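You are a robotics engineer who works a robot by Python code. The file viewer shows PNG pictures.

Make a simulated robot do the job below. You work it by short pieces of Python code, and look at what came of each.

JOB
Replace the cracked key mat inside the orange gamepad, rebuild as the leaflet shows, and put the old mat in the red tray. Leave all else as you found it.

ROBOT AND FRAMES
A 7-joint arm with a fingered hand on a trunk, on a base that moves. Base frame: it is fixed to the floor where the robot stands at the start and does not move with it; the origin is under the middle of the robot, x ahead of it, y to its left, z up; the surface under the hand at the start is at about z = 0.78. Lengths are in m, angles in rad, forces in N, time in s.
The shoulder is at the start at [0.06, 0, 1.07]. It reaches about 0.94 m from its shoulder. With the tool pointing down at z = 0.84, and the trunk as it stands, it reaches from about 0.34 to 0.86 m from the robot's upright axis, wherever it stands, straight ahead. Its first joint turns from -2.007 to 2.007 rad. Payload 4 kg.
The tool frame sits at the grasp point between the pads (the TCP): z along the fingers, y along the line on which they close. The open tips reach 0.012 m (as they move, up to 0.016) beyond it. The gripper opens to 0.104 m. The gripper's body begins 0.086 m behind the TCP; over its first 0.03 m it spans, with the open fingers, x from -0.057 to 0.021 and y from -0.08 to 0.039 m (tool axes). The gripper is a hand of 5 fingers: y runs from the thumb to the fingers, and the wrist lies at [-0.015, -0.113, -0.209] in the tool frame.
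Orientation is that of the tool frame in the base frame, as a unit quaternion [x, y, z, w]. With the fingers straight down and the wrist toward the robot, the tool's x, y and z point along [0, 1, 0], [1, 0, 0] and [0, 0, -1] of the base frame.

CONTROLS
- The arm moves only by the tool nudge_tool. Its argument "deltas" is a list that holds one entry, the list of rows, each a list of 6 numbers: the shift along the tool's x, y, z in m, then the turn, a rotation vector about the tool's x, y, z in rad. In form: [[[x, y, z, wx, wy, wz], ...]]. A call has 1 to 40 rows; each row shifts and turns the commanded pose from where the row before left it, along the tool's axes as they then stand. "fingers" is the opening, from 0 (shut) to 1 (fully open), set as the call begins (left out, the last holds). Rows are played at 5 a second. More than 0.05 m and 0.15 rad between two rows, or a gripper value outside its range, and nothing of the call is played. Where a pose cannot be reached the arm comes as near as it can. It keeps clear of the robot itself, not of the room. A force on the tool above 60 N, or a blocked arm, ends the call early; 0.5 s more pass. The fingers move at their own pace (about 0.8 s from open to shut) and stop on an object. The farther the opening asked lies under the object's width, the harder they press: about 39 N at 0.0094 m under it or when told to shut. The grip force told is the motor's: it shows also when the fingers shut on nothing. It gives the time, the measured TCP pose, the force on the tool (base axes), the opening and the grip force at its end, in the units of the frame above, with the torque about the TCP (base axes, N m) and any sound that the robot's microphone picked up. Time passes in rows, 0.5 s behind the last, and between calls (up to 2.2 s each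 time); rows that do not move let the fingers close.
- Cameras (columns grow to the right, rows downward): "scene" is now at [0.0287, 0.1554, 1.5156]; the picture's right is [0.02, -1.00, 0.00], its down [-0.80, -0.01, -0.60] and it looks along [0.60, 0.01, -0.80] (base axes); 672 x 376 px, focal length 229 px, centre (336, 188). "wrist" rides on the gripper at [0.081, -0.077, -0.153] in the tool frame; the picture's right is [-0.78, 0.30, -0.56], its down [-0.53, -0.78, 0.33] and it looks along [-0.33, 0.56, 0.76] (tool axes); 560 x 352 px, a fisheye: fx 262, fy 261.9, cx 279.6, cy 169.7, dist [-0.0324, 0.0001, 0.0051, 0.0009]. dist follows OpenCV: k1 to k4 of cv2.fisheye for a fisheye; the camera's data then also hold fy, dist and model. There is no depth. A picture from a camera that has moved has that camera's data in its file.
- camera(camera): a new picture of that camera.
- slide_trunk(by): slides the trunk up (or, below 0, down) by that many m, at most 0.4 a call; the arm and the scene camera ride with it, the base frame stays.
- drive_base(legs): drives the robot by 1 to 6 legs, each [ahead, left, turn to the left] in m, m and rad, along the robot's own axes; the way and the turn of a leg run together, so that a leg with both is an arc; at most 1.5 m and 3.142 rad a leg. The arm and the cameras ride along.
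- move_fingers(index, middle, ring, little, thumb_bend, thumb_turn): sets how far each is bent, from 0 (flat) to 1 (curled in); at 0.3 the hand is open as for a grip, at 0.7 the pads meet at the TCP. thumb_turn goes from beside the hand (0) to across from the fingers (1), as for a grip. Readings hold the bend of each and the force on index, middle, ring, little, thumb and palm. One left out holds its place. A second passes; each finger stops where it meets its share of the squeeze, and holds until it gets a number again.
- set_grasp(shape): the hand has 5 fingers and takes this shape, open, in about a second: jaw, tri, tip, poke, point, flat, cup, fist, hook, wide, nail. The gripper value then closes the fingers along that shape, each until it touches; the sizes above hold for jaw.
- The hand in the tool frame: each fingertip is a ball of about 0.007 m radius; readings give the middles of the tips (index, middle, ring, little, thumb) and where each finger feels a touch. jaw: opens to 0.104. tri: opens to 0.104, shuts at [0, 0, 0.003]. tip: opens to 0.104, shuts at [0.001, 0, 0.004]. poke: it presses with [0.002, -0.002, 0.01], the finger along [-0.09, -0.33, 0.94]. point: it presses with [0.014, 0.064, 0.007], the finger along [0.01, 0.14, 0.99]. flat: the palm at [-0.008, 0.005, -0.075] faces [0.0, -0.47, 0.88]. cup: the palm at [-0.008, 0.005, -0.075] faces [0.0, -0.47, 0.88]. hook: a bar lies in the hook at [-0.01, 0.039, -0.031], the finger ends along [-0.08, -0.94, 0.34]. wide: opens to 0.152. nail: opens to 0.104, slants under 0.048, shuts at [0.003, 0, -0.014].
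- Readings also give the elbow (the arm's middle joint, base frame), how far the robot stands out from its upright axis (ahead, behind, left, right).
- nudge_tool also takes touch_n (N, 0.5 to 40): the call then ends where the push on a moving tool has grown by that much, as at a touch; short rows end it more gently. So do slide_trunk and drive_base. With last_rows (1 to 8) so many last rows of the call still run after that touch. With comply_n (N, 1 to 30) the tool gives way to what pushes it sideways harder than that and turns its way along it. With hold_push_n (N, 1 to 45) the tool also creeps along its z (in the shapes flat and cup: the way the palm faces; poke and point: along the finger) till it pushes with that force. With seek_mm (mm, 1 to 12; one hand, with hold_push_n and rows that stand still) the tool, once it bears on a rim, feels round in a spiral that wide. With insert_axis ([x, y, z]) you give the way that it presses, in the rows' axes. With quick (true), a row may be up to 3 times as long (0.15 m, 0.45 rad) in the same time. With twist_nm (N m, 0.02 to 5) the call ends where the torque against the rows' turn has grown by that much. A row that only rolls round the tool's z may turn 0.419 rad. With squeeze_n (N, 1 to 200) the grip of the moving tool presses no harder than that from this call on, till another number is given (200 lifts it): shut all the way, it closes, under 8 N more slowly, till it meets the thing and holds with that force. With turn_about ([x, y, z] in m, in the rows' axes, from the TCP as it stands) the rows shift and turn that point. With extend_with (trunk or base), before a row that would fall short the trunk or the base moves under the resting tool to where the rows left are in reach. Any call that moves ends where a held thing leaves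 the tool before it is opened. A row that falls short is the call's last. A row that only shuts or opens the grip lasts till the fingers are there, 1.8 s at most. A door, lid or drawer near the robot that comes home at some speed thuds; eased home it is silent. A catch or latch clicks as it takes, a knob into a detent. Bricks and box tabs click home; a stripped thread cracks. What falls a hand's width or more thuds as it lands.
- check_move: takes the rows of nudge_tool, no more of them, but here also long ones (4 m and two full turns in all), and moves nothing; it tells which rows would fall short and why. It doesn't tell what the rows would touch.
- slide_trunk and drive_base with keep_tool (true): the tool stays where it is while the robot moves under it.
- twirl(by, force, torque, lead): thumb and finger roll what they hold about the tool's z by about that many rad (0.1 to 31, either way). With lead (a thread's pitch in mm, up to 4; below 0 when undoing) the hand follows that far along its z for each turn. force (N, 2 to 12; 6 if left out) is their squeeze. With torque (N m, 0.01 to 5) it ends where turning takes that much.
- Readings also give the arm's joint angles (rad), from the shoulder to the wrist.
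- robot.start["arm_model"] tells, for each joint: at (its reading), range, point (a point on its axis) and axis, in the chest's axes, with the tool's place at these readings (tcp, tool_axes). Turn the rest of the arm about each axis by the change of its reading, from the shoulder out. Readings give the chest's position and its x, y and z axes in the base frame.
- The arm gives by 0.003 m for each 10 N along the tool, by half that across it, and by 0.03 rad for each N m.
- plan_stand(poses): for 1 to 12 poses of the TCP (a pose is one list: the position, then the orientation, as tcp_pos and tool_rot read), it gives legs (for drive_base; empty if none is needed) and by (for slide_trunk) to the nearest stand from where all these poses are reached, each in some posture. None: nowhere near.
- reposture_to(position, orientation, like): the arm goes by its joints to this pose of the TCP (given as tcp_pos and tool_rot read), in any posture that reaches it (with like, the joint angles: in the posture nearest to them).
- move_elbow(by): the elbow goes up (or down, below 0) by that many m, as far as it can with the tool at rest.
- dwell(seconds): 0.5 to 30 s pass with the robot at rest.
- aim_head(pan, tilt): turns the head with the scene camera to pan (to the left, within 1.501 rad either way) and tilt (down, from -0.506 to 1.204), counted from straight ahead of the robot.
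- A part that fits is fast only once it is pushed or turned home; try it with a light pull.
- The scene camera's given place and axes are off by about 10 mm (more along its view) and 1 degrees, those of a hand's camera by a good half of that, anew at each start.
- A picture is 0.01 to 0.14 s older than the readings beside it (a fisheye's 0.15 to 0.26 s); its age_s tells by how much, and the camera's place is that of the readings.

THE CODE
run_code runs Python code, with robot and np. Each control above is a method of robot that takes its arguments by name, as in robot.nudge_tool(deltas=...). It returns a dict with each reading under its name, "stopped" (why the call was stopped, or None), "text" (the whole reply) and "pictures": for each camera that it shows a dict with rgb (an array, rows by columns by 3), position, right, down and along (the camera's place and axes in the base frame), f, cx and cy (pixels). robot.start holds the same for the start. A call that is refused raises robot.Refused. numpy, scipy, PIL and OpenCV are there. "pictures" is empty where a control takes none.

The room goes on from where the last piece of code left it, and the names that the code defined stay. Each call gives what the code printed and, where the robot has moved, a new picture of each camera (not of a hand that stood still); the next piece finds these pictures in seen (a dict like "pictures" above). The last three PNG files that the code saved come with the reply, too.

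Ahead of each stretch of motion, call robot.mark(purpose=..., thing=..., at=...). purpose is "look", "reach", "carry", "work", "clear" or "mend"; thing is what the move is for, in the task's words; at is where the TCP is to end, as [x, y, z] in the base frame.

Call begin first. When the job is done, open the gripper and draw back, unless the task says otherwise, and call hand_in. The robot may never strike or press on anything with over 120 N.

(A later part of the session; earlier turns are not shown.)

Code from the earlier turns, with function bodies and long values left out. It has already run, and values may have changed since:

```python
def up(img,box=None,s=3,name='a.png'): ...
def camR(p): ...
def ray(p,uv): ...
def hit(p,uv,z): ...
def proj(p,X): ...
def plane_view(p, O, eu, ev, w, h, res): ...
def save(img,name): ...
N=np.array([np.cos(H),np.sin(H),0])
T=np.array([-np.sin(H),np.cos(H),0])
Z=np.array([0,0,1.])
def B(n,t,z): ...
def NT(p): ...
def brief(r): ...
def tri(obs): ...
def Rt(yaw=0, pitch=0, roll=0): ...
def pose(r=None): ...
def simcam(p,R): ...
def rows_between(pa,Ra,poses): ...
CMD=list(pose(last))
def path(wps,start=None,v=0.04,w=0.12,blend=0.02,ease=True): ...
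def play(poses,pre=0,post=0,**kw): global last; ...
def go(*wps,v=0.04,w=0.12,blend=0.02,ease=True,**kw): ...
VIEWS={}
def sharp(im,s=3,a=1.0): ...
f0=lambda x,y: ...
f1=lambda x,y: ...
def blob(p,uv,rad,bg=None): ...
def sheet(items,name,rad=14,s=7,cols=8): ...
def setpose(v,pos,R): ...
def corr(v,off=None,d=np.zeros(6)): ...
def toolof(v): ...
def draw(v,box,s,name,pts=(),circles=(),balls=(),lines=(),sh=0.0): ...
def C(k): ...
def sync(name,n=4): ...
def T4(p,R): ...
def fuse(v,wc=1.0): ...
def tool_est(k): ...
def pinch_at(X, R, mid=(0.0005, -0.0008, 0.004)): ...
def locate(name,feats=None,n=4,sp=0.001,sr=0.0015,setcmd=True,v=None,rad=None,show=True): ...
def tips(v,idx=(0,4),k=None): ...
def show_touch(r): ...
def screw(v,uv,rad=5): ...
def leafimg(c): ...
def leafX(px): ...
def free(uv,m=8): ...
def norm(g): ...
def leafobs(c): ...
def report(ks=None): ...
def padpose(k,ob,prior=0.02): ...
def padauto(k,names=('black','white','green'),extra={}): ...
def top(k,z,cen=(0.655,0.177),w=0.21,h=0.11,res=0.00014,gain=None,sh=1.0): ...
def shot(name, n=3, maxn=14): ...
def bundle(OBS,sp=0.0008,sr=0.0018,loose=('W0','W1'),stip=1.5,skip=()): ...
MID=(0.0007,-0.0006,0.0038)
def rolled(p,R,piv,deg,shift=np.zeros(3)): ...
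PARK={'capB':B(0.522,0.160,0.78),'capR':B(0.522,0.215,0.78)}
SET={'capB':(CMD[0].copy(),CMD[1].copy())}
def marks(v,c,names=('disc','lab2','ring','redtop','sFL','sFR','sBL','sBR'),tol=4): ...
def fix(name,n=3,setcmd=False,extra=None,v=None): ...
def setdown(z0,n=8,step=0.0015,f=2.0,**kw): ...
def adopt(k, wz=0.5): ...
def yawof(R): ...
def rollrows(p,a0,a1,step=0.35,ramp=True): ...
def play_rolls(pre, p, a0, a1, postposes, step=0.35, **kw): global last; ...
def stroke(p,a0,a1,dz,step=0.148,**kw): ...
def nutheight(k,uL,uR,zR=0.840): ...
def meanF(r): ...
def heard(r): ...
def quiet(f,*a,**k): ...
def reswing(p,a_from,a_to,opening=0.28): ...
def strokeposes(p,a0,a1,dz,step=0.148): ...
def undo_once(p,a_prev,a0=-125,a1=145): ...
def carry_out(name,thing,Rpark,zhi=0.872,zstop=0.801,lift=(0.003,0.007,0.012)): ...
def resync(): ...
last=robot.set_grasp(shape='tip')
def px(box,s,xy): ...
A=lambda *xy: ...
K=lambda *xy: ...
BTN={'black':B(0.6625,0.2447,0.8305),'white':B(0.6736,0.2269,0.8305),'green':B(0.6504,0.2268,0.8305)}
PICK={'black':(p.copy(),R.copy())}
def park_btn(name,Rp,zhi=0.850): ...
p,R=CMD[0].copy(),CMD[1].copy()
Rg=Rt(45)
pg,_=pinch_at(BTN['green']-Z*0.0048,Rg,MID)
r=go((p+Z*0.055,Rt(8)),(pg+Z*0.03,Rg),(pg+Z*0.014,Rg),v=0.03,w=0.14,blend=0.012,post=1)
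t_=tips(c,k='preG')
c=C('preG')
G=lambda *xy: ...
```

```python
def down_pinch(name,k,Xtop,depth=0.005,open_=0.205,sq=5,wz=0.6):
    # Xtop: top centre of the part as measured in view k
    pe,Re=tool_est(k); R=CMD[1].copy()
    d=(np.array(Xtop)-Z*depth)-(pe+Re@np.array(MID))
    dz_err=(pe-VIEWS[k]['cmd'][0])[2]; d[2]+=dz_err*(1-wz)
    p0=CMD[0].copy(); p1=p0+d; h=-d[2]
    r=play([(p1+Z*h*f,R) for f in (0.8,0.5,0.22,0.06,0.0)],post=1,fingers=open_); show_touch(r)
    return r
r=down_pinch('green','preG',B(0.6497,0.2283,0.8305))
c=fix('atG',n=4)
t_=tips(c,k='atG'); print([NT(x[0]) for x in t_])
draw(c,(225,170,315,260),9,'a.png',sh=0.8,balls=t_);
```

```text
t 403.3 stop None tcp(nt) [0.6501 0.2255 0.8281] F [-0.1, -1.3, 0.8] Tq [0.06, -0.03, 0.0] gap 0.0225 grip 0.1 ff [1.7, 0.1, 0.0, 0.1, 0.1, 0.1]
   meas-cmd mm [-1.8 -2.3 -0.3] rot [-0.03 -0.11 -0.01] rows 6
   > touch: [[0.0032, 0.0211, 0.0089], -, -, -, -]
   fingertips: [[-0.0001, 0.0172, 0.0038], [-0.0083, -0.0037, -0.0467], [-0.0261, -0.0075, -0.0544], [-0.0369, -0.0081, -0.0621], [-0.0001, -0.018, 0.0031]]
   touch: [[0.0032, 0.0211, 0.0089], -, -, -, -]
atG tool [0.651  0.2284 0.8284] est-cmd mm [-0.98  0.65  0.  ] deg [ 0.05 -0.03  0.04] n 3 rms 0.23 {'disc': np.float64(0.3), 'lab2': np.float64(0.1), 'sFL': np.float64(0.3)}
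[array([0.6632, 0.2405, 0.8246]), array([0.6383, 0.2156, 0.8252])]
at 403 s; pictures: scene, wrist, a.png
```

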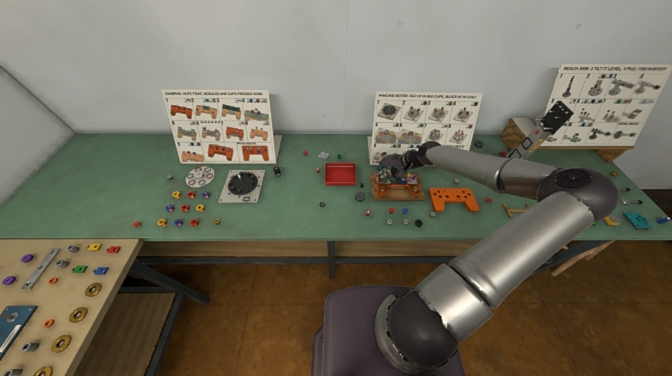

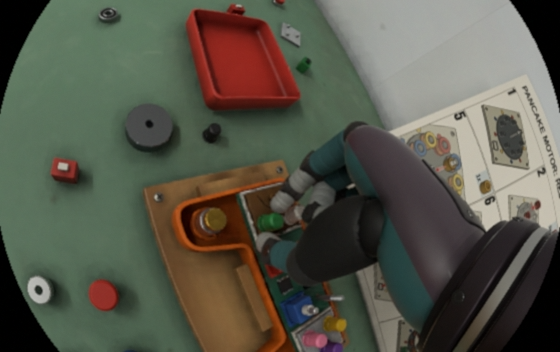

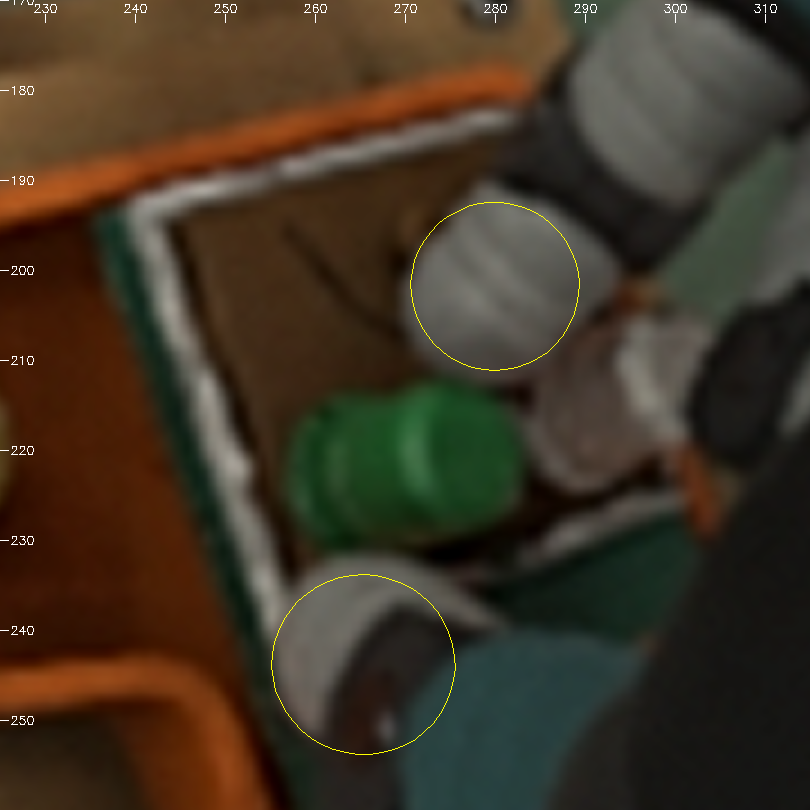

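```python
r=play([(CMD[0]+Z*0.0008,CMD[1])],post=4,fingers=0.0,squeeze_n=5)
show_touch(r)
c=fix('gripG',n=4)
im1=draw(c,(225,170,315,260),7,None,sh=0.8)
p,R=CMD[0].copy(),CMD[1].copy(); PICK['green']=(p.copy(),R.copy())
if min(r['finger forces'][0],r['finger forces'][4])>3:
    robot.mark(purpose='carry',thing='green button',at=list(PARK['green']))
    r=play([(p+Z*h,R) for h in (0.0015,0.004,0.008,0.013,0.019)],post=1)
    show_touch(r)
    c=fix('upG',n=4)
    im2=draw(c,(225,170,315,260),7,None,sh=0.8)
    save(np.hstack([im1,im2]),'a.png')
else: save(im1,'a.png')
```

```text
t 405.3 stop None tcp(nt) [0.6514 0.2244 0.8281] F [-0.3, -0.4, 0.1] Tq [0.01, 0.02, 0.01] gap 0.0077 grip 4.9 ff [4.8, 0.0, 0.1, 0.1, 4.9, 0.0]
   meas-cmd mm [-0.6 -3.4 -1.1] rot [ 0.    0.   -0.01] rows 5
   > mean force: [-0.1, 0.2, -0.37]
   > touch: [[0.0012, 0.0035, 0.0042], -, -, -, [0.0, -0.0069, 0.0027]]
   fingertips: [[0.0003, 0.0093, 0.0039], [-0.009, -0.0035, -0.0539], [-0.0248, -0.0061, -0.0625], [-0.0355, -0.0071, -0.0678], [-0.0004, -0.0125, 0.0024]]
   touch: [[0.0012, 0.0035, 0.0042], -, -, -, [0.0, -0.0069, 0.0027]]
gripG tool [0.6509 0.2278 0.8291] est-cmd mm [-1.08 -0.05 -0.08] deg [0.05 0.   0.04] n 3 rms 0.20 {'disc': np.float64(0.2), 'lab2': np.float64(0.0), 'sFL': np.float64(0.2)}
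t 406.7 stop None tcp(nt) [0.6499 0.2273 0.8466] F [-0.4, 0.3, 0.6] Tq [0.0, 0.01, -0.02] gap 0.0072 grip 4.8 ff [4.8, 0.0, 0.0, 0.1, 4.7, 0.0]
   meas-cmd mm [-2.1 -0.5 -1.6] rot [-0.03 -0.11 -0.01] rows 6
   > touch: [[0.0006, 0.0056, 0.0036], -, -, -, [0.0002, -0.0079, 0.0029]]
   fingertips: [[0.0003, 0.0093, 0.0039], [-0.0084, -0.0022, -0.0562], [-0.024, -0.0061, -0.0639], [-0.038, -0.0065, -0.0684], [-0.0004, -0.0125, 0.0024]]
   touch: [[0.0006, 0.0056, 0.0036], -, -, -, [0.0002, -0.0079, 0.0029]]
upG tool [0.6505 0.228  0.8458] est-cmd mm [-1.49  0.22 -2.38] deg [ 0.   -0.03  0.03] n 3 rms 0.33 {'disc': np.float64(0.2), 'lab2': np.float64(0.3), 'sFL': np.float64(0.5)}
at 407 s; pictures: scene, wrist, a.png
```

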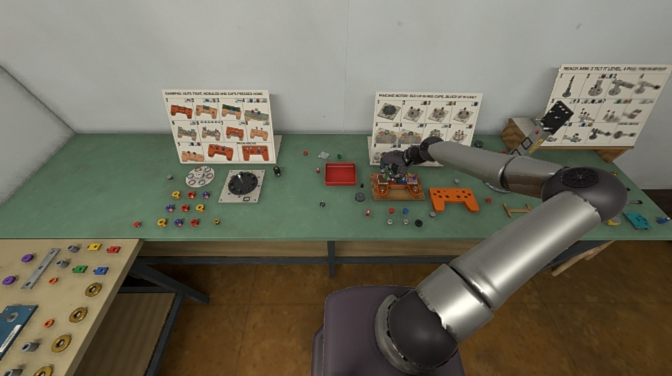

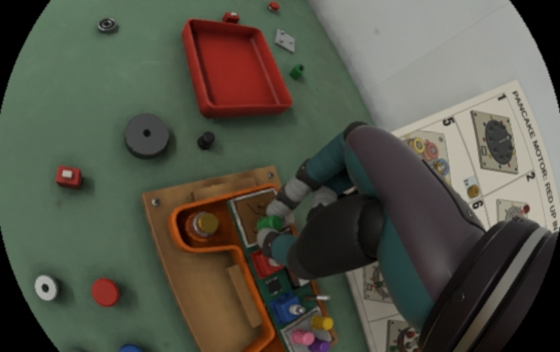

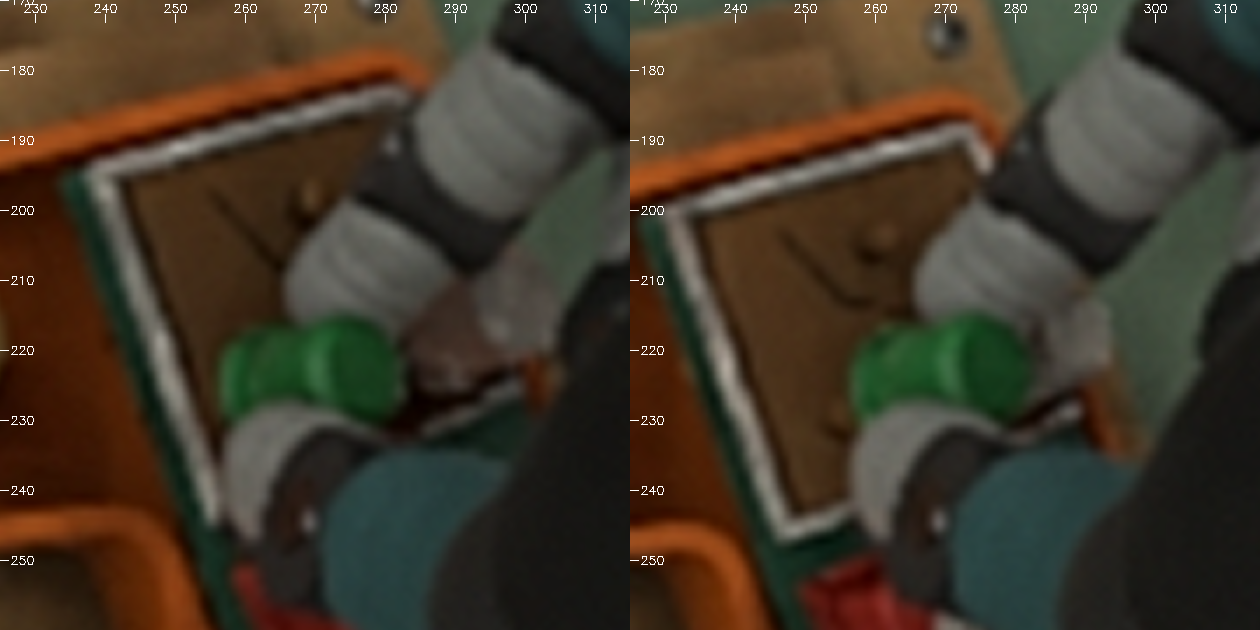

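```python
cK=C('preK')
print('leaf corner',NT(hit(cK,(243,141),0.79)),'ledge',NT(hit(cK,(291,62),0.785)))
for u in [(131,187),(192,98),(106,42),(36,105)]: print('tray',NT(hit(cK,u,0.805)))
print('black',NT(hit(C('upG'),blob(VIEWS['upG'],(205,141),10),0.789)))
PARK['green']=B(0.685,0.314,0.7945); PARK['white']=B(0.727,0.316,0.7945)
r=park_btn('green',Rt(30),zhi=0.852)
c=fix('setG',n=4)
draw(c,(205,150,335,280),6,'a.png',sh=0.8);
```

```text
leaf corner [0.7607 0.2749 0.79  ] ledge [0.95   0.2689 0.785 ]
tray [0.6475 0.3443 0.805 ]
tray [0.7566 0.3463 0.805 ]
tray [0.7523 0.4654 0.805 ]
tray [0.6522 0.4668 0.805 ]
black [0.6433 0.3145 0.789 ]
t 408.6 stop None tcp(nt) [0.6829 0.3132 0.8   ] F [-0.2, 0.0, 0.0] Tq [-0.03, 0.0, 0.03] gap 0.0072 grip 4.8 ff [4.7, 0.0, 0.0, 0.1, 4.8, 0.0]
   meas-cmd mm [-2.1 -0.8  0.5] rot [ 0.12 -0.3  -0.11] rows 7
   > touch: [[0.0011, 0.0049, 0.0045], -, -, -, [-0.0002, -0.0066, 0.0032]]
t 410.4 stop stopped in row 7: the force on the tool changed by as much as was asked; the commanded pose now lies on the row's line, as far along as the tool got tcp(nt) [0.6849 0.3134 0.7927] F [0.3, 0.4, 0.4] Tq [-0.01, 0.02, 0.02] gap 0.0072 grip 4.7 ff [5.2, 0.0, 0.0, 0.0, 5.0, 0.0]
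   meas-cmd mm [0. 0. 0.] rot [ 0.12 -0.3  -0.11] rows 7
   > touch: [[0.0015, 0.0051, 0.0042], -, -, -, [0.0005, -0.0067, 0.003]]
   > stopped in row 7: the force on the tool changed by as much as was asked; the commanded pose now lies on the row's line, as far along as the tool got
   fingertips: [[0.0003, 0.0093, 0.0039], [-0.0084, -0.0022, -0.0562], [-0.024, -0.0061, -0.0639], [-0.038, -0.0065, -0.0684], [-0.0004, -0.0125, 0.0024]]
   touch: [[0.0015, 0.0051, 0.0042], -, -, -, [0.0005, -0.0067, 0.003]]
setG tool [0.6848 0.3143 0.7927] est-cmd mm [-0.19  0.26  0.03] deg [-0.13  0.01  0.08] n 1 rms 0.02 {'disc': np.float64(0.0)}
at 410 s; pictures: scene, wrist, a.png
```

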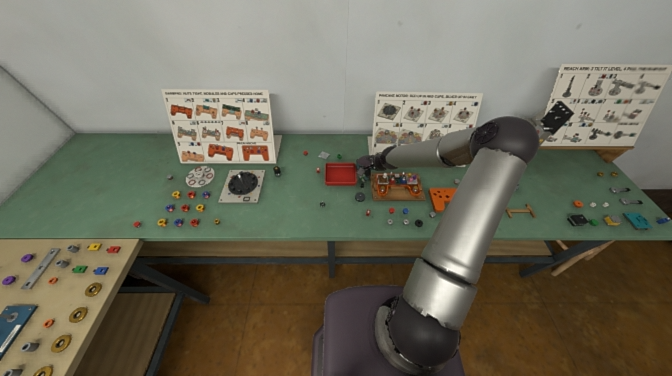

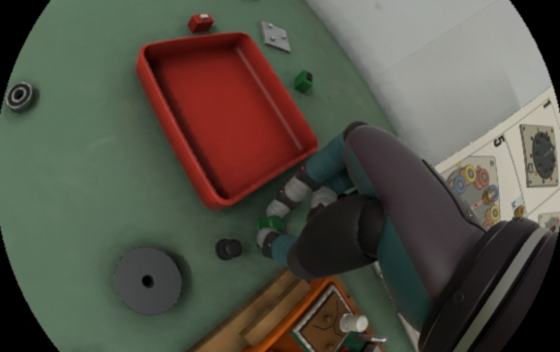

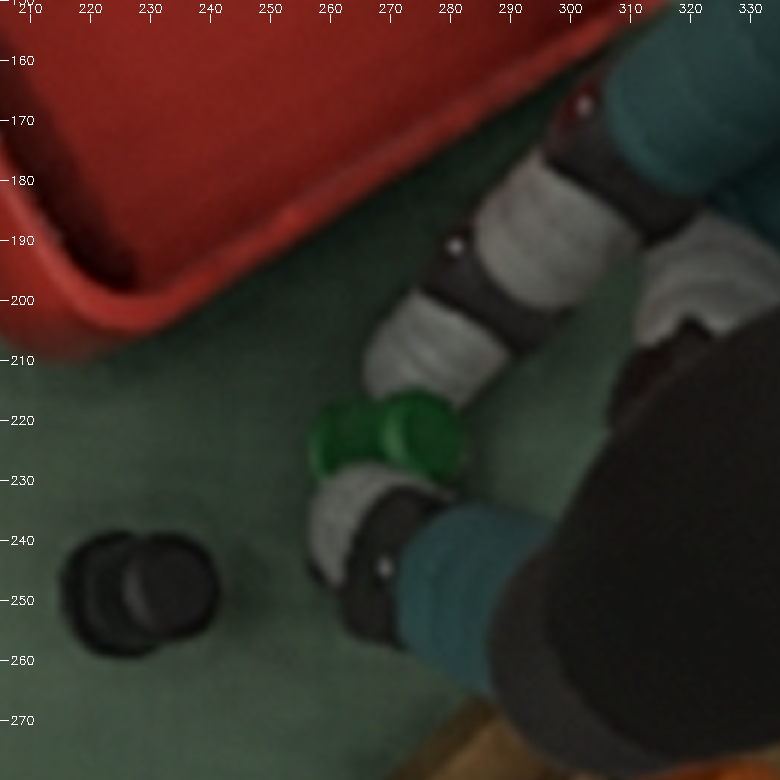

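```python
def leave(thing,open_=0.21,pre=2):
    p,R=CMD[0].copy(),CMD[1].copy()
    robot.mark(purpose='clear',thing=thing,at=list(p+Z*0.02))
    return play([(p+Z*h,R) for h in (0.002,0.008,0.018)],pre=pre,fingers=open_)
p=CMD[0].copy()
r=leave('green button'); print(r['fingertips'])
Rw=Rt(25); pw,_=pinch_at(B(0.6733,0.2275,0.8305)-Z*0.0048,Rw,MID)
robot.mark(purpose='reach',thing='white button on the cracked key mat',at=list(pw))
r=go((p+Z*0.055,Rw),(pw+Z*0.028,Rw),(pw+Z*0.014,Rw),v=0.03,w=0.14,blend=0.012,post=1)
c=fix('preW',n=4)
t_=tips(c,k='preW'); print([NT(x[0]) for x in t_])
draw(c,(215,165,335,275),9,'a.png',sh=0.8,circles=[(B(0.6733,0.2275,0.8305),0.0055)],balls=t_);
```

```text
t 412.6 stop None tcp(nt) [0.6825 0.3122 0.8118] F [1.0, -1.0, 0.1] Tq [-0.01, 0.01, 0.02] gap 0.0217 grip 0.1 ff [0.0, 0.1, 0.1, 0.1, 0.0, 0.0]
   meas-cmd mm [-2.5 -1.8  1.1] rot [-0.03 -0.36 -0.21] rows 5
[[-0.0001, 0.0182, 0.0036], [-0.0073, -0.0043, -0.048], [-0.0254, -0.0074, -0.0551], [-0.0359, -0.0081, -0.0618], [-0.0006, -0.019, 0.0028]]
t 414.5 stop None tcp(nt) [0.6731 0.2253 0.8458] F [0.4, -0.2, -0.4] Tq [-0.01, -0.01, 0.0] gap 0.0217 grip 0.1 ff [0.0, 0.1, 0.1, 0.1, 0.1, 0.0]
   meas-cmd mm [-1.  -1.8  2.3] rot [ 0.05 -0.15  0.02] rows 8
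preW tool [0.6732 0.2267 0.8463] est-cmd mm [-0.93 -0.41  2.81] deg [-0.01 -0.03 -0.02] n 4 rms 0.29 {'disc': np.float64(0.1), 'lab2': np.float64(0.0), 'sFL': np.float64(0.4), 'sBL': np.float64(0.4)}
[array([0.6898, 0.2343, 0.8427]), array([0.6562, 0.2181, 0.8435])]
at 414 s; pictures: scene, wrist, a.png
```

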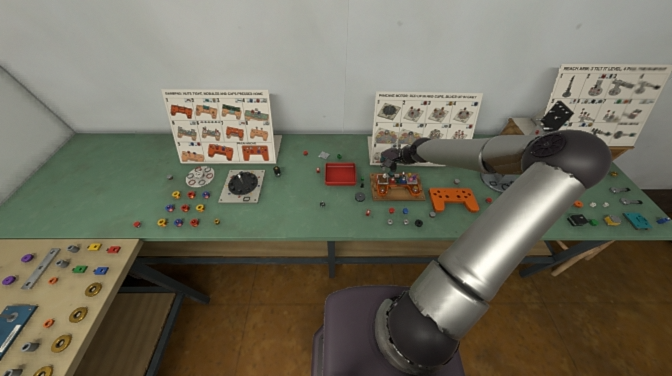

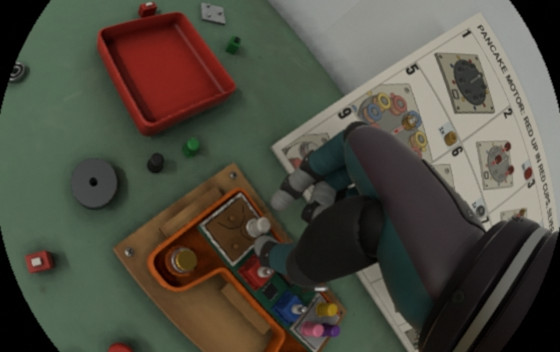

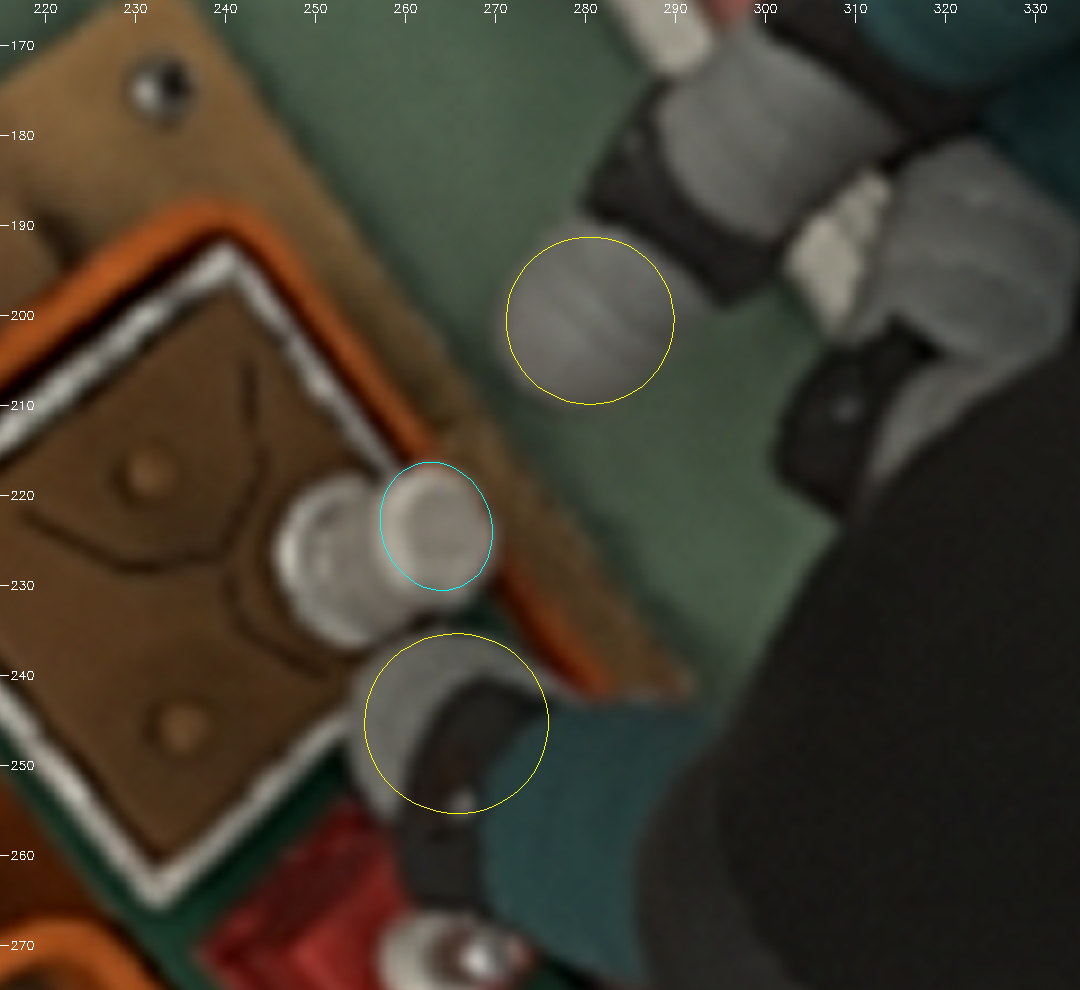

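```python
X=hit(C('preW'),px((215,165),9,(440,532)),0.8305); print(NT(X))
r=down_pinch('white','preW',X,depth=0.0047,open_=0.21,wz=0.5)
r=play([],post=4,fingers=0.0,squeeze_n=5); show_touch(r)
c=fix('gripW',n=4)
im1=draw(c,(225,170,315,260),7,None,sh=0.8)
p,R=CMD[0].copy(),CMD[1].copy(); PICK['white']=(p.copy(),R.copy())
PARK['white']=B(0.726,0.314,0.7945)
if min(r['finger forces'][0],r['finger forces'][4])>3:
    robot.mark(purpose='carry',thing='white button',at=list(PARK['white']))
    r=play([(p+Z*h,R) for h in (0.0015,0.004,0.008,0.013,0.019)],post=1)
    show_touch(r)
    c=fix('upW',n=4)
    im2=draw(c,(225,170,315,260),7,None,sh=0.8)
    save(np.hstack([im1,im2]),'a.png')
else: save(im1,'a.png')
```

```text
[0.6732 0.2269 0.8305]
t 415.8 stop None tcp(nt) [0.6729 0.2259 0.8295] F [-0.6, -0.3, 0.4] Tq [-0.01, -0.03, -0.02] gap 0.0217 grip 0.0 ff [0.1, 0.0, 0.0, 0.0, 0.1, 0.0]
   meas-cmd mm [-2.  -1.1  1.3] rot [ 0.1  -0.05  0.02] rows 6
   fingertips: [[-0.0001, 0.0182, 0.0036], [-0.0073, -0.0043, -0.048], [-0.0254, -0.0074, -0.0551], [-0.0359, -0.0081, -0.0618], [-0.0006, -0.019, 0.0028]]
t 417.8 stop None tcp(nt) [0.6732 0.2262 0.8295] F [2.0, 0.8, 0.5] Tq [0.01, -0.01, 0.01] gap 0.0072 grip 4.9 ff [6.3, 0.0, 0.1, 0.0, 4.5, 0.1]
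   meas-cmd mm [-1.7 -0.7  1.3] rot [0.   0.   0.02] rows 4
   > mean force: [0.69, 0.68, 0.11]
   > touch: [[0.0011, 0.0052, 0.0052], -, -, -, [-0.0004, -0.0068, 0.0011]]
   fingertips: [[0.0013, 0.0088, 0.004], [-0.0078, -0.0033, -0.057], [-0.0249, -0.0064, -0.0634], [-0.036, -0.0059, -0.0689], [0.0007, -0.0133, 0.0015]]
   touch: [[0.0011, 0.0052, 0.0052], -, -, -, [-0.0004, -0.0068, 0.0011]]
gripW tool [0.6737 0.2271 0.83  ] est-cmd mm [-1.26  0.14  1.75] deg [ 0.03 -0.02 -0.07] n 4 rms 0.37 {'disc': np.float64(0.2), 'lab2': np.float64(0.1), 'sFL': np.float64(0.6), 'sBL': np.float64(0.4)}
t 419.4 stop None tcp(nt) [0.6733 0.2261 0.8479] F [-0.2, -0.1, 0.1] Tq [-0.02, 0.04, -0.03] gap 0.0073 grip 5.0 ff [5.3, 0.0, 0.0, 0.1, 5.3, 0.0]
   meas-cmd mm [-1.7 -0.9  0.7] rot [ 0.1  -0.05  0.02] rows 6
   > touch: [[0.0014, 0.0041, 0.0036], -, -, -, [0.0002, -0.0079, 0.0031]]
   fingertips: [[0.0013, 0.0088, 0.004], [-0.008, -0.0019, -0.0571], [-0.0249, -0.0064, -0.0634], [-0.036, -0.0059, -0.0689], [-0.0002, -0.0142, 0.0025]]
   touch: [[0.0014, 0.0041, 0.0036], -, -, -, [0.0002, -0.0079, 0.0031]]
upW tool [0.6741 0.2275 0.8483] est-cmd mm [-0.86  0.55  1.1 ] deg [-0.    0.   -0.05] n 4 rms 0.27 {'disc': np.float64(0.1), 'lab2': np.float64(0.1), 'sFL': np.float64(0.3), 'sBL': np.float64(0.4)}
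at 419 s; pictures: scene, wrist, a.png
```

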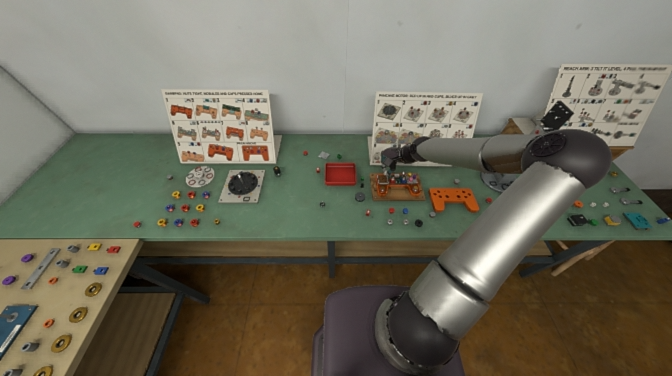

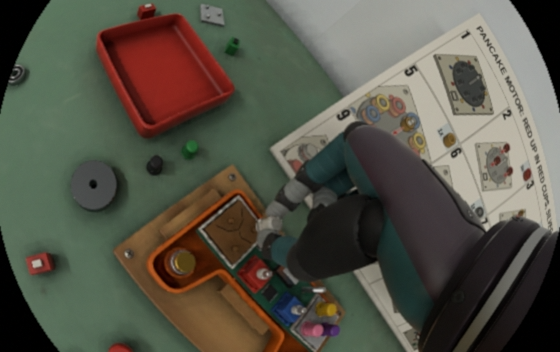

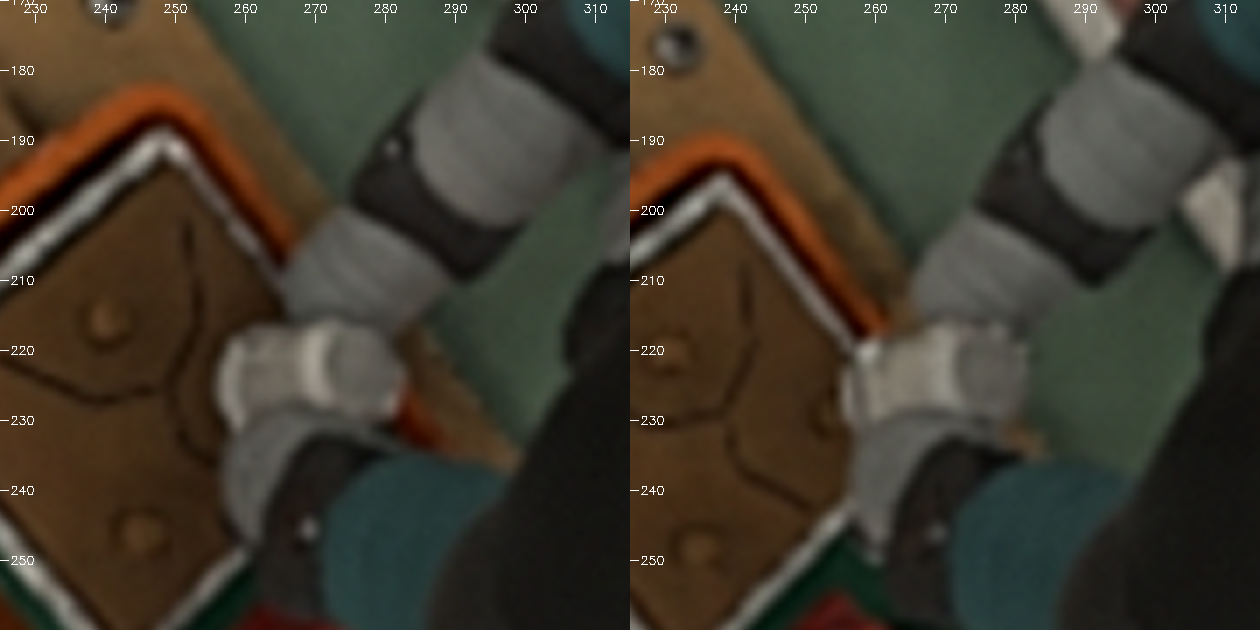

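```python
r=park_btn('white',Rt(25),zhi=0.852)
c=fix('setW',n=6)
up(VIEWS['setW']['rgb'],None,2.5,'a.png')
draw(c,(225,10,315,80),13,'b.png',sh=1.0);
```

```text
t 421.3 stop None tcp(nt) [0.7242 0.3125 0.8012] F [0.7, -0.2, -0.6] Tq [0.01, -0.03, 0.01] gap 0.0073 grip 5.0 ff [5.4, 0.1, 0.1, 0.1, 5.3, 0.0]
   meas-cmd mm [-1.8 -1.5  1.7] rot [ 0.1  -0.05  0.02] rows 7
   > touch: [[0.0007, 0.0036, 0.0042], -, -, -, [-0.0003, -0.0081, 0.0032]]
t 423.4 stop stopped in row 7: the force on the tool changed by as much as was asked; the commanded pose now lies on the row's line, as far along as the tool got tcp(nt) [0.7237 0.312  0.7955] F [0.2, 0.1, 0.4] Tq [0.01, -0.02, -0.04] gap 0.0073 grip 5.3 ff [5.4, 0.0, 0.0, 0.1, 5.4, 0.0]
   meas-cmd mm [0. 0. 0.] rot [ 0.05 -0.15  0.02] rows 7
   > touch: [[0.001, 0.0031, 0.0038], -, -, -, [0.0008, -0.0089, 0.003]]
   > stopped in row 7: the force on the tool changed by as much as was asked; the commanded pose now lies on the row's line, as far along as the tool got
   fingertips: [[0.001, 0.0076, 0.0037], [-0.008, -0.0019, -0.0571], [-0.0249, -0.0064, -0.0634], [-0.036, -0.0059, -0.0689], [-0.0002, -0.0142, 0.0025]]
   touch: [[0.001, 0.0031, 0.0038], -, -, -, [0.0008, -0.0089, 0.003]]
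setW tool [0.7247 0.3143 0.7951] est-cmd mm [-1.26  0.32 -0.37] deg [-0.04 -0.   -0.01] n 1 rms 0.05 {'disc': np.float64(0.1)}
at 423 s; pictures: scene, wrist, a.png, b.png
```

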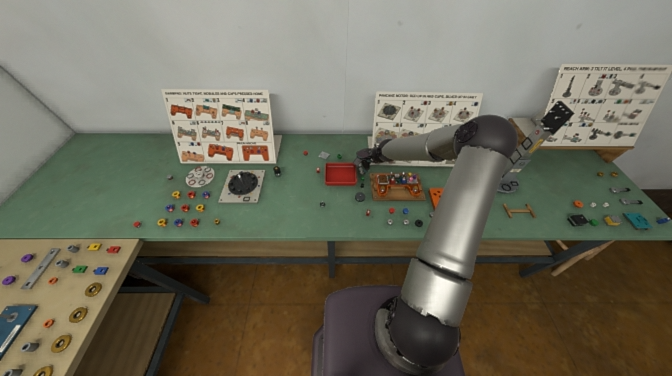

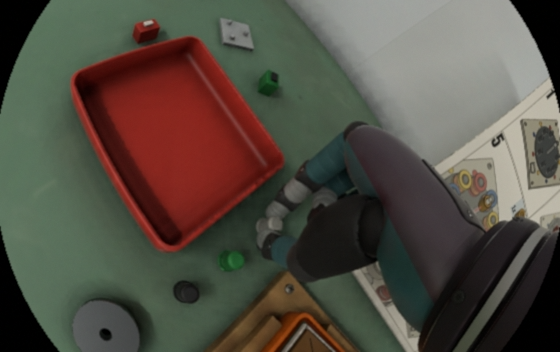

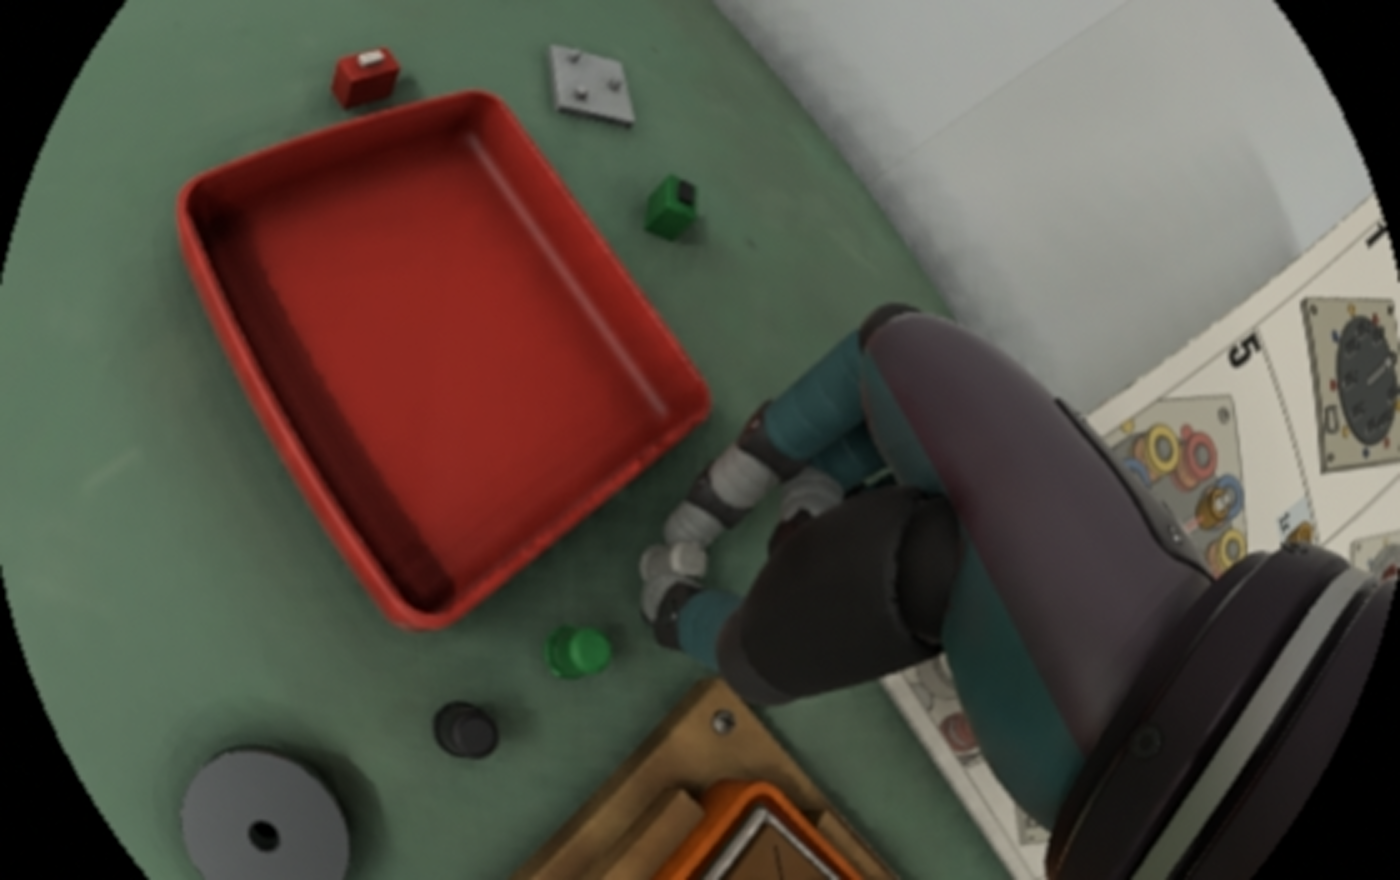

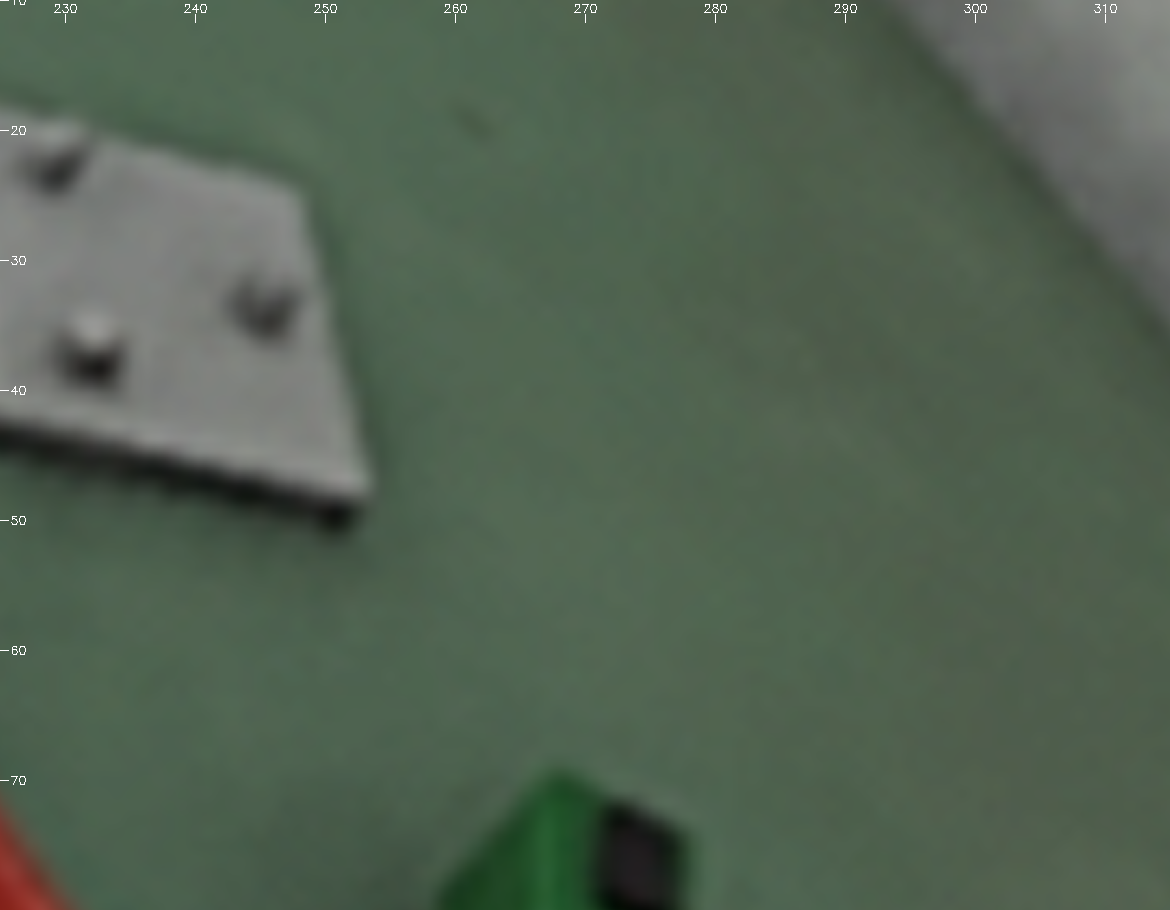

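```python
c=C('setW')
draw(c,(212,8,262,58),20,'a.png',sh=1.0)
save(top('setW',0.784,cen=(0.83,0.485),w=0.09,h=0.09,res=0.00009),'b.png')
save(top('upW',0.813,cen=(0.6625,0.235),w=0.07,h=0.07,res=0.00007,gain=0.6),'c.png')
```

```text
at 423 s; pictures: a.png, b.png, c.png
```

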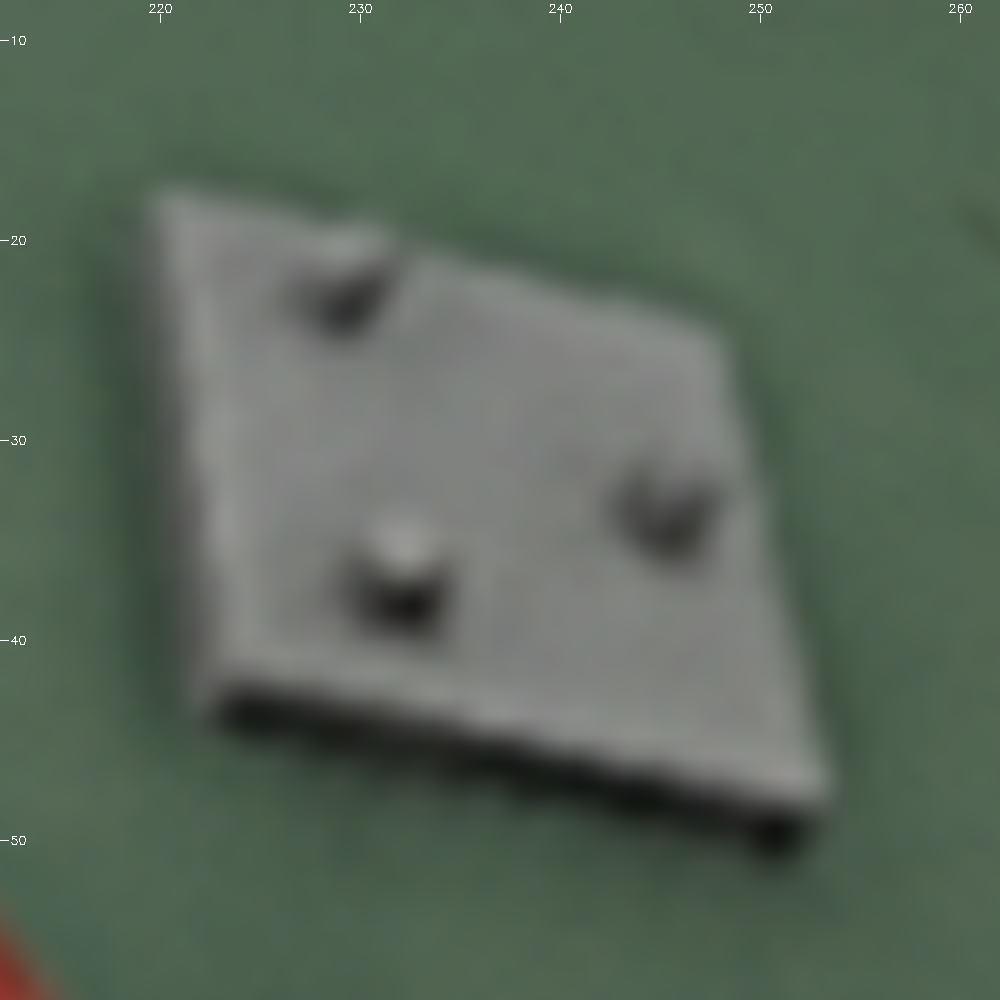

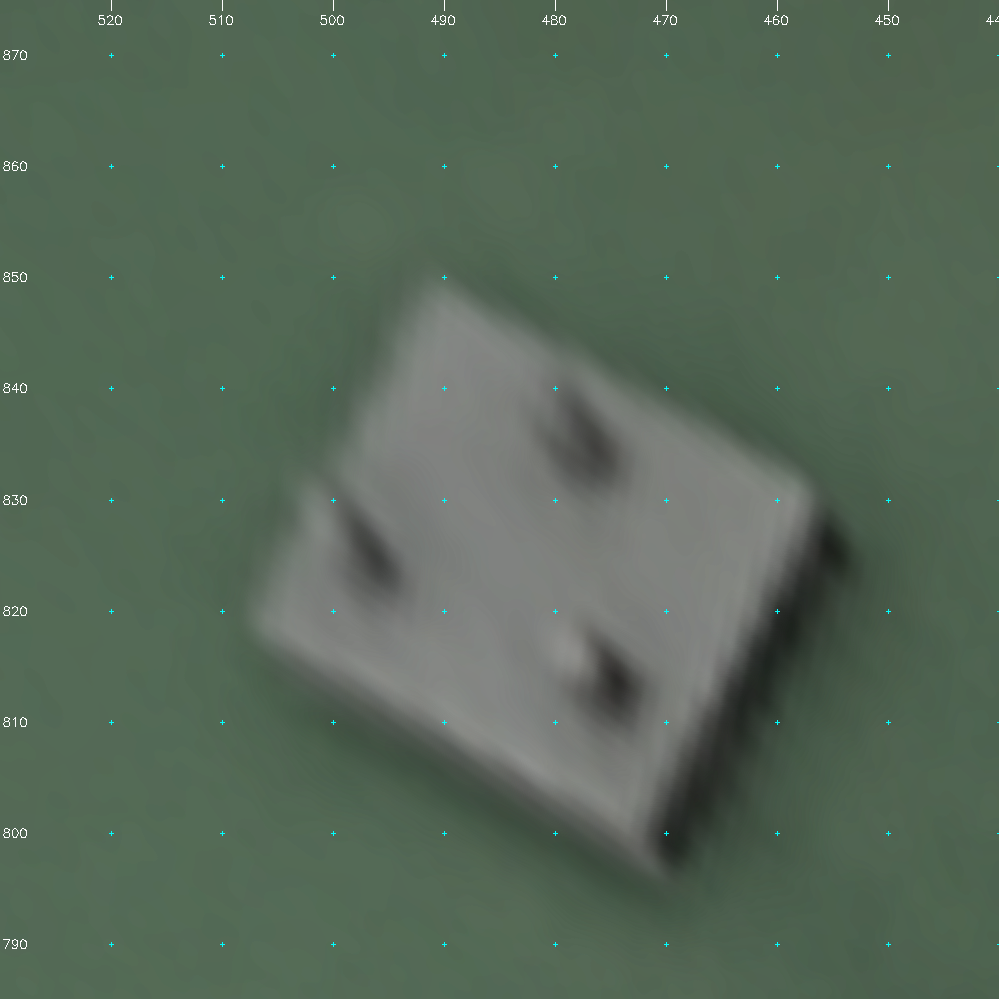

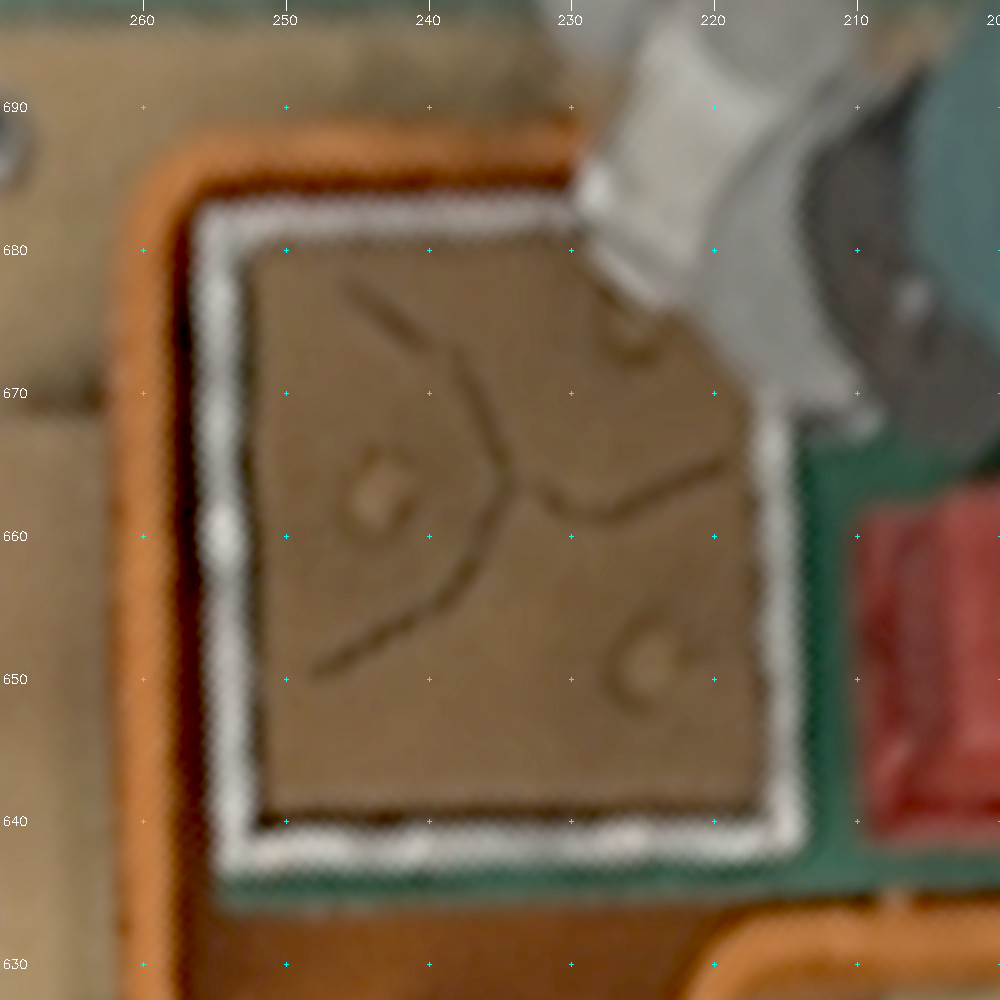

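```python
c=C('setW'); X=B(0.812,0.475,0.784)
print(proj(c,X+Z*0.001)-proj(c,X), np.linalg.norm(X-c['position']))
X=B(0.831,0.456,0.784); print(proj(c,X+Z*0.001)-proj(c,X))
def matlines(cen,ang,z0,h=0.003,L=0.040,W=0.034):
    u=N*np.cos(np.radians(ang))+T*np.sin(np.radians(ang)); w=np.cross(Z,u); c0=B(cen[0],cen[1],z0)
    cs=[c0+u*a*W/2+w*b*L/2 for a,b in((1,1),(1,-1),(-1,-1),(-1,1),(1,1))]
    pegs=[c0+u*0.009+Z*h,c0-u*0.009+w*0.012+Z*h,c0-u*0.009-w*0.012+Z*h]
    return [[x+Z*h for x in cs],cs],pegs
ims=[]
for k in ['setW','setG','preK','upW']:
    c=C(k); L_,pg=matlines((0.8247,0.4815),-28,0.7803,h=0.004)
    u=proj(c,B(0.8247,0.4815,0.784)); box=(u[0]-22,u[1]-22,u[0]+22,u[1]+22)
    ims.append(draw(c,box,12,None,sh=1.0,lines=L_,circles=[(x,0.0025) for x in pg]+[(x+Z*0.004,0.0025) for x in pg])[:527,:527])
save(np.vstack([np.hstack(ims[:2]),np.hstack(ims[2:])]),'a.png')
print(VIEWS['leaf']['rgb'].shape, VIEWS['leaf'].keys())
```

```text
[ 0.4449 -0.6441] 0.27539511151661833
[ 0.4857 -0.5968]
(352, 560, 3) dict_keys(['position', 'right', 'down', 'along', 'f', 'cx', 'cy', 'fy', 'dist', 'model', 'age_s', 'rgb', 'cmd', 'meas', 'read', 'given', 'all', 'raw'])
at 423 s; pictures: a.png
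```

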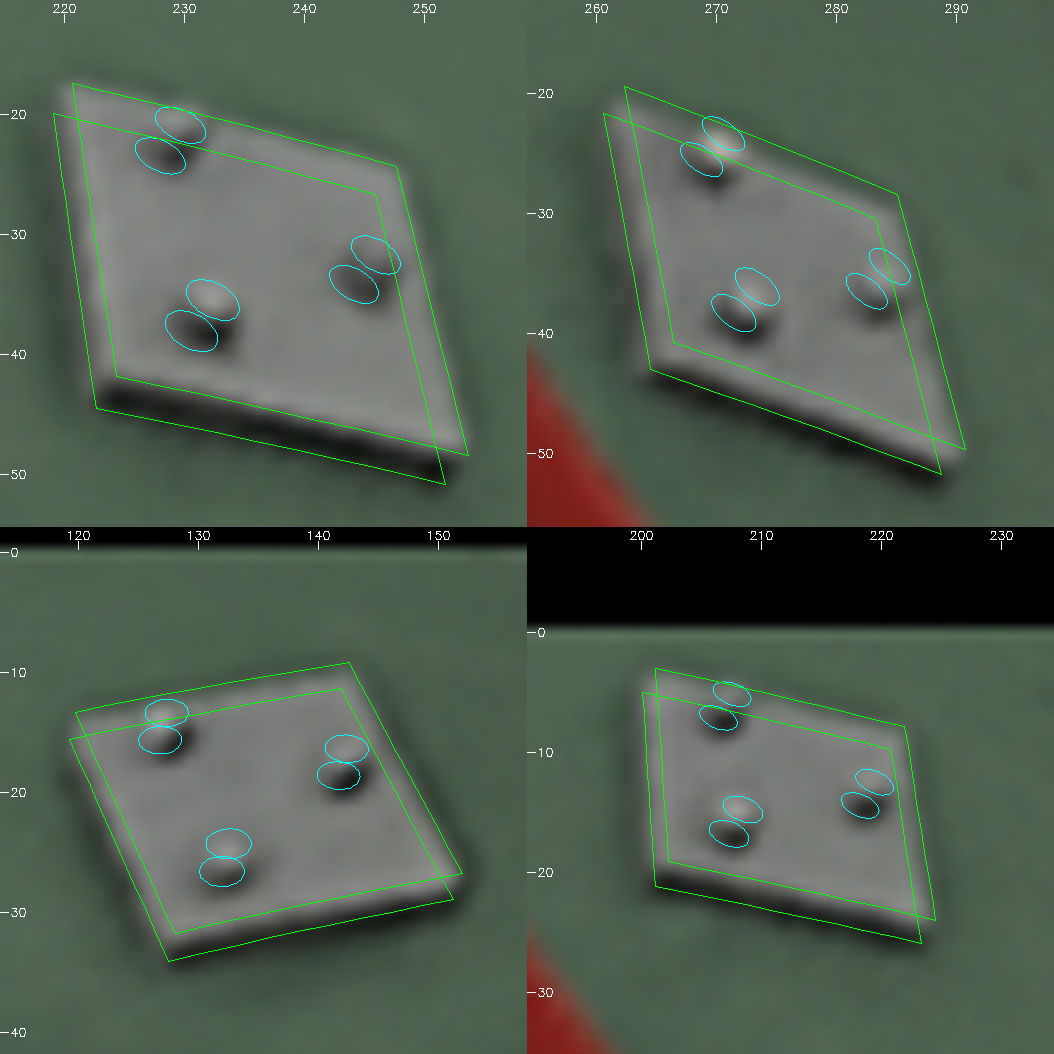

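```python
def chk(*wps):
    rows=rows_between(CMD[0],CMD[1],list(wps))
    try:
        r=robot.check_move(deltas=[rows]); print(r['text'][:700])
    except Exception as e: print('ERR',e)
chk((B(0.725,0.314,0.85),Rt(25)),(B(0.70,0.41,0.85),Rt(0)),(B(0.826,0.485,0.83),Rt(-62)),(B(0.826,0.485,0.794),Rt(-62)),(B(0.826,0.485,0.85),Rt(-62)),(B(0.657,0.235,0.85),Rt(56)))
print(last['joint angles'] if 'joint angles' in last else [k for k in last.keys()])
```

```text
would fall short: row 3, 4, 5 (row 3: the arm is stretched; short by 0.005 m and 0.035 rad; another posture of the arm reaches the last pose; with extend_with the robot looks for a place from which the rows are in reach)
fingertips at the last pose, as now bent (base frame): [[0.577, 0.399, 0.844], [0.582, 0.387, 0.905], [0.597, 0.378, 0.912], [0.607, 0.374, 0.918], [0.571, 0.378, 0.845]]
[0.407, 1.025, 0.557, 1.508, -0.552, 0.162, -0.148]
at 423 s; pictures: scene, wrist
```

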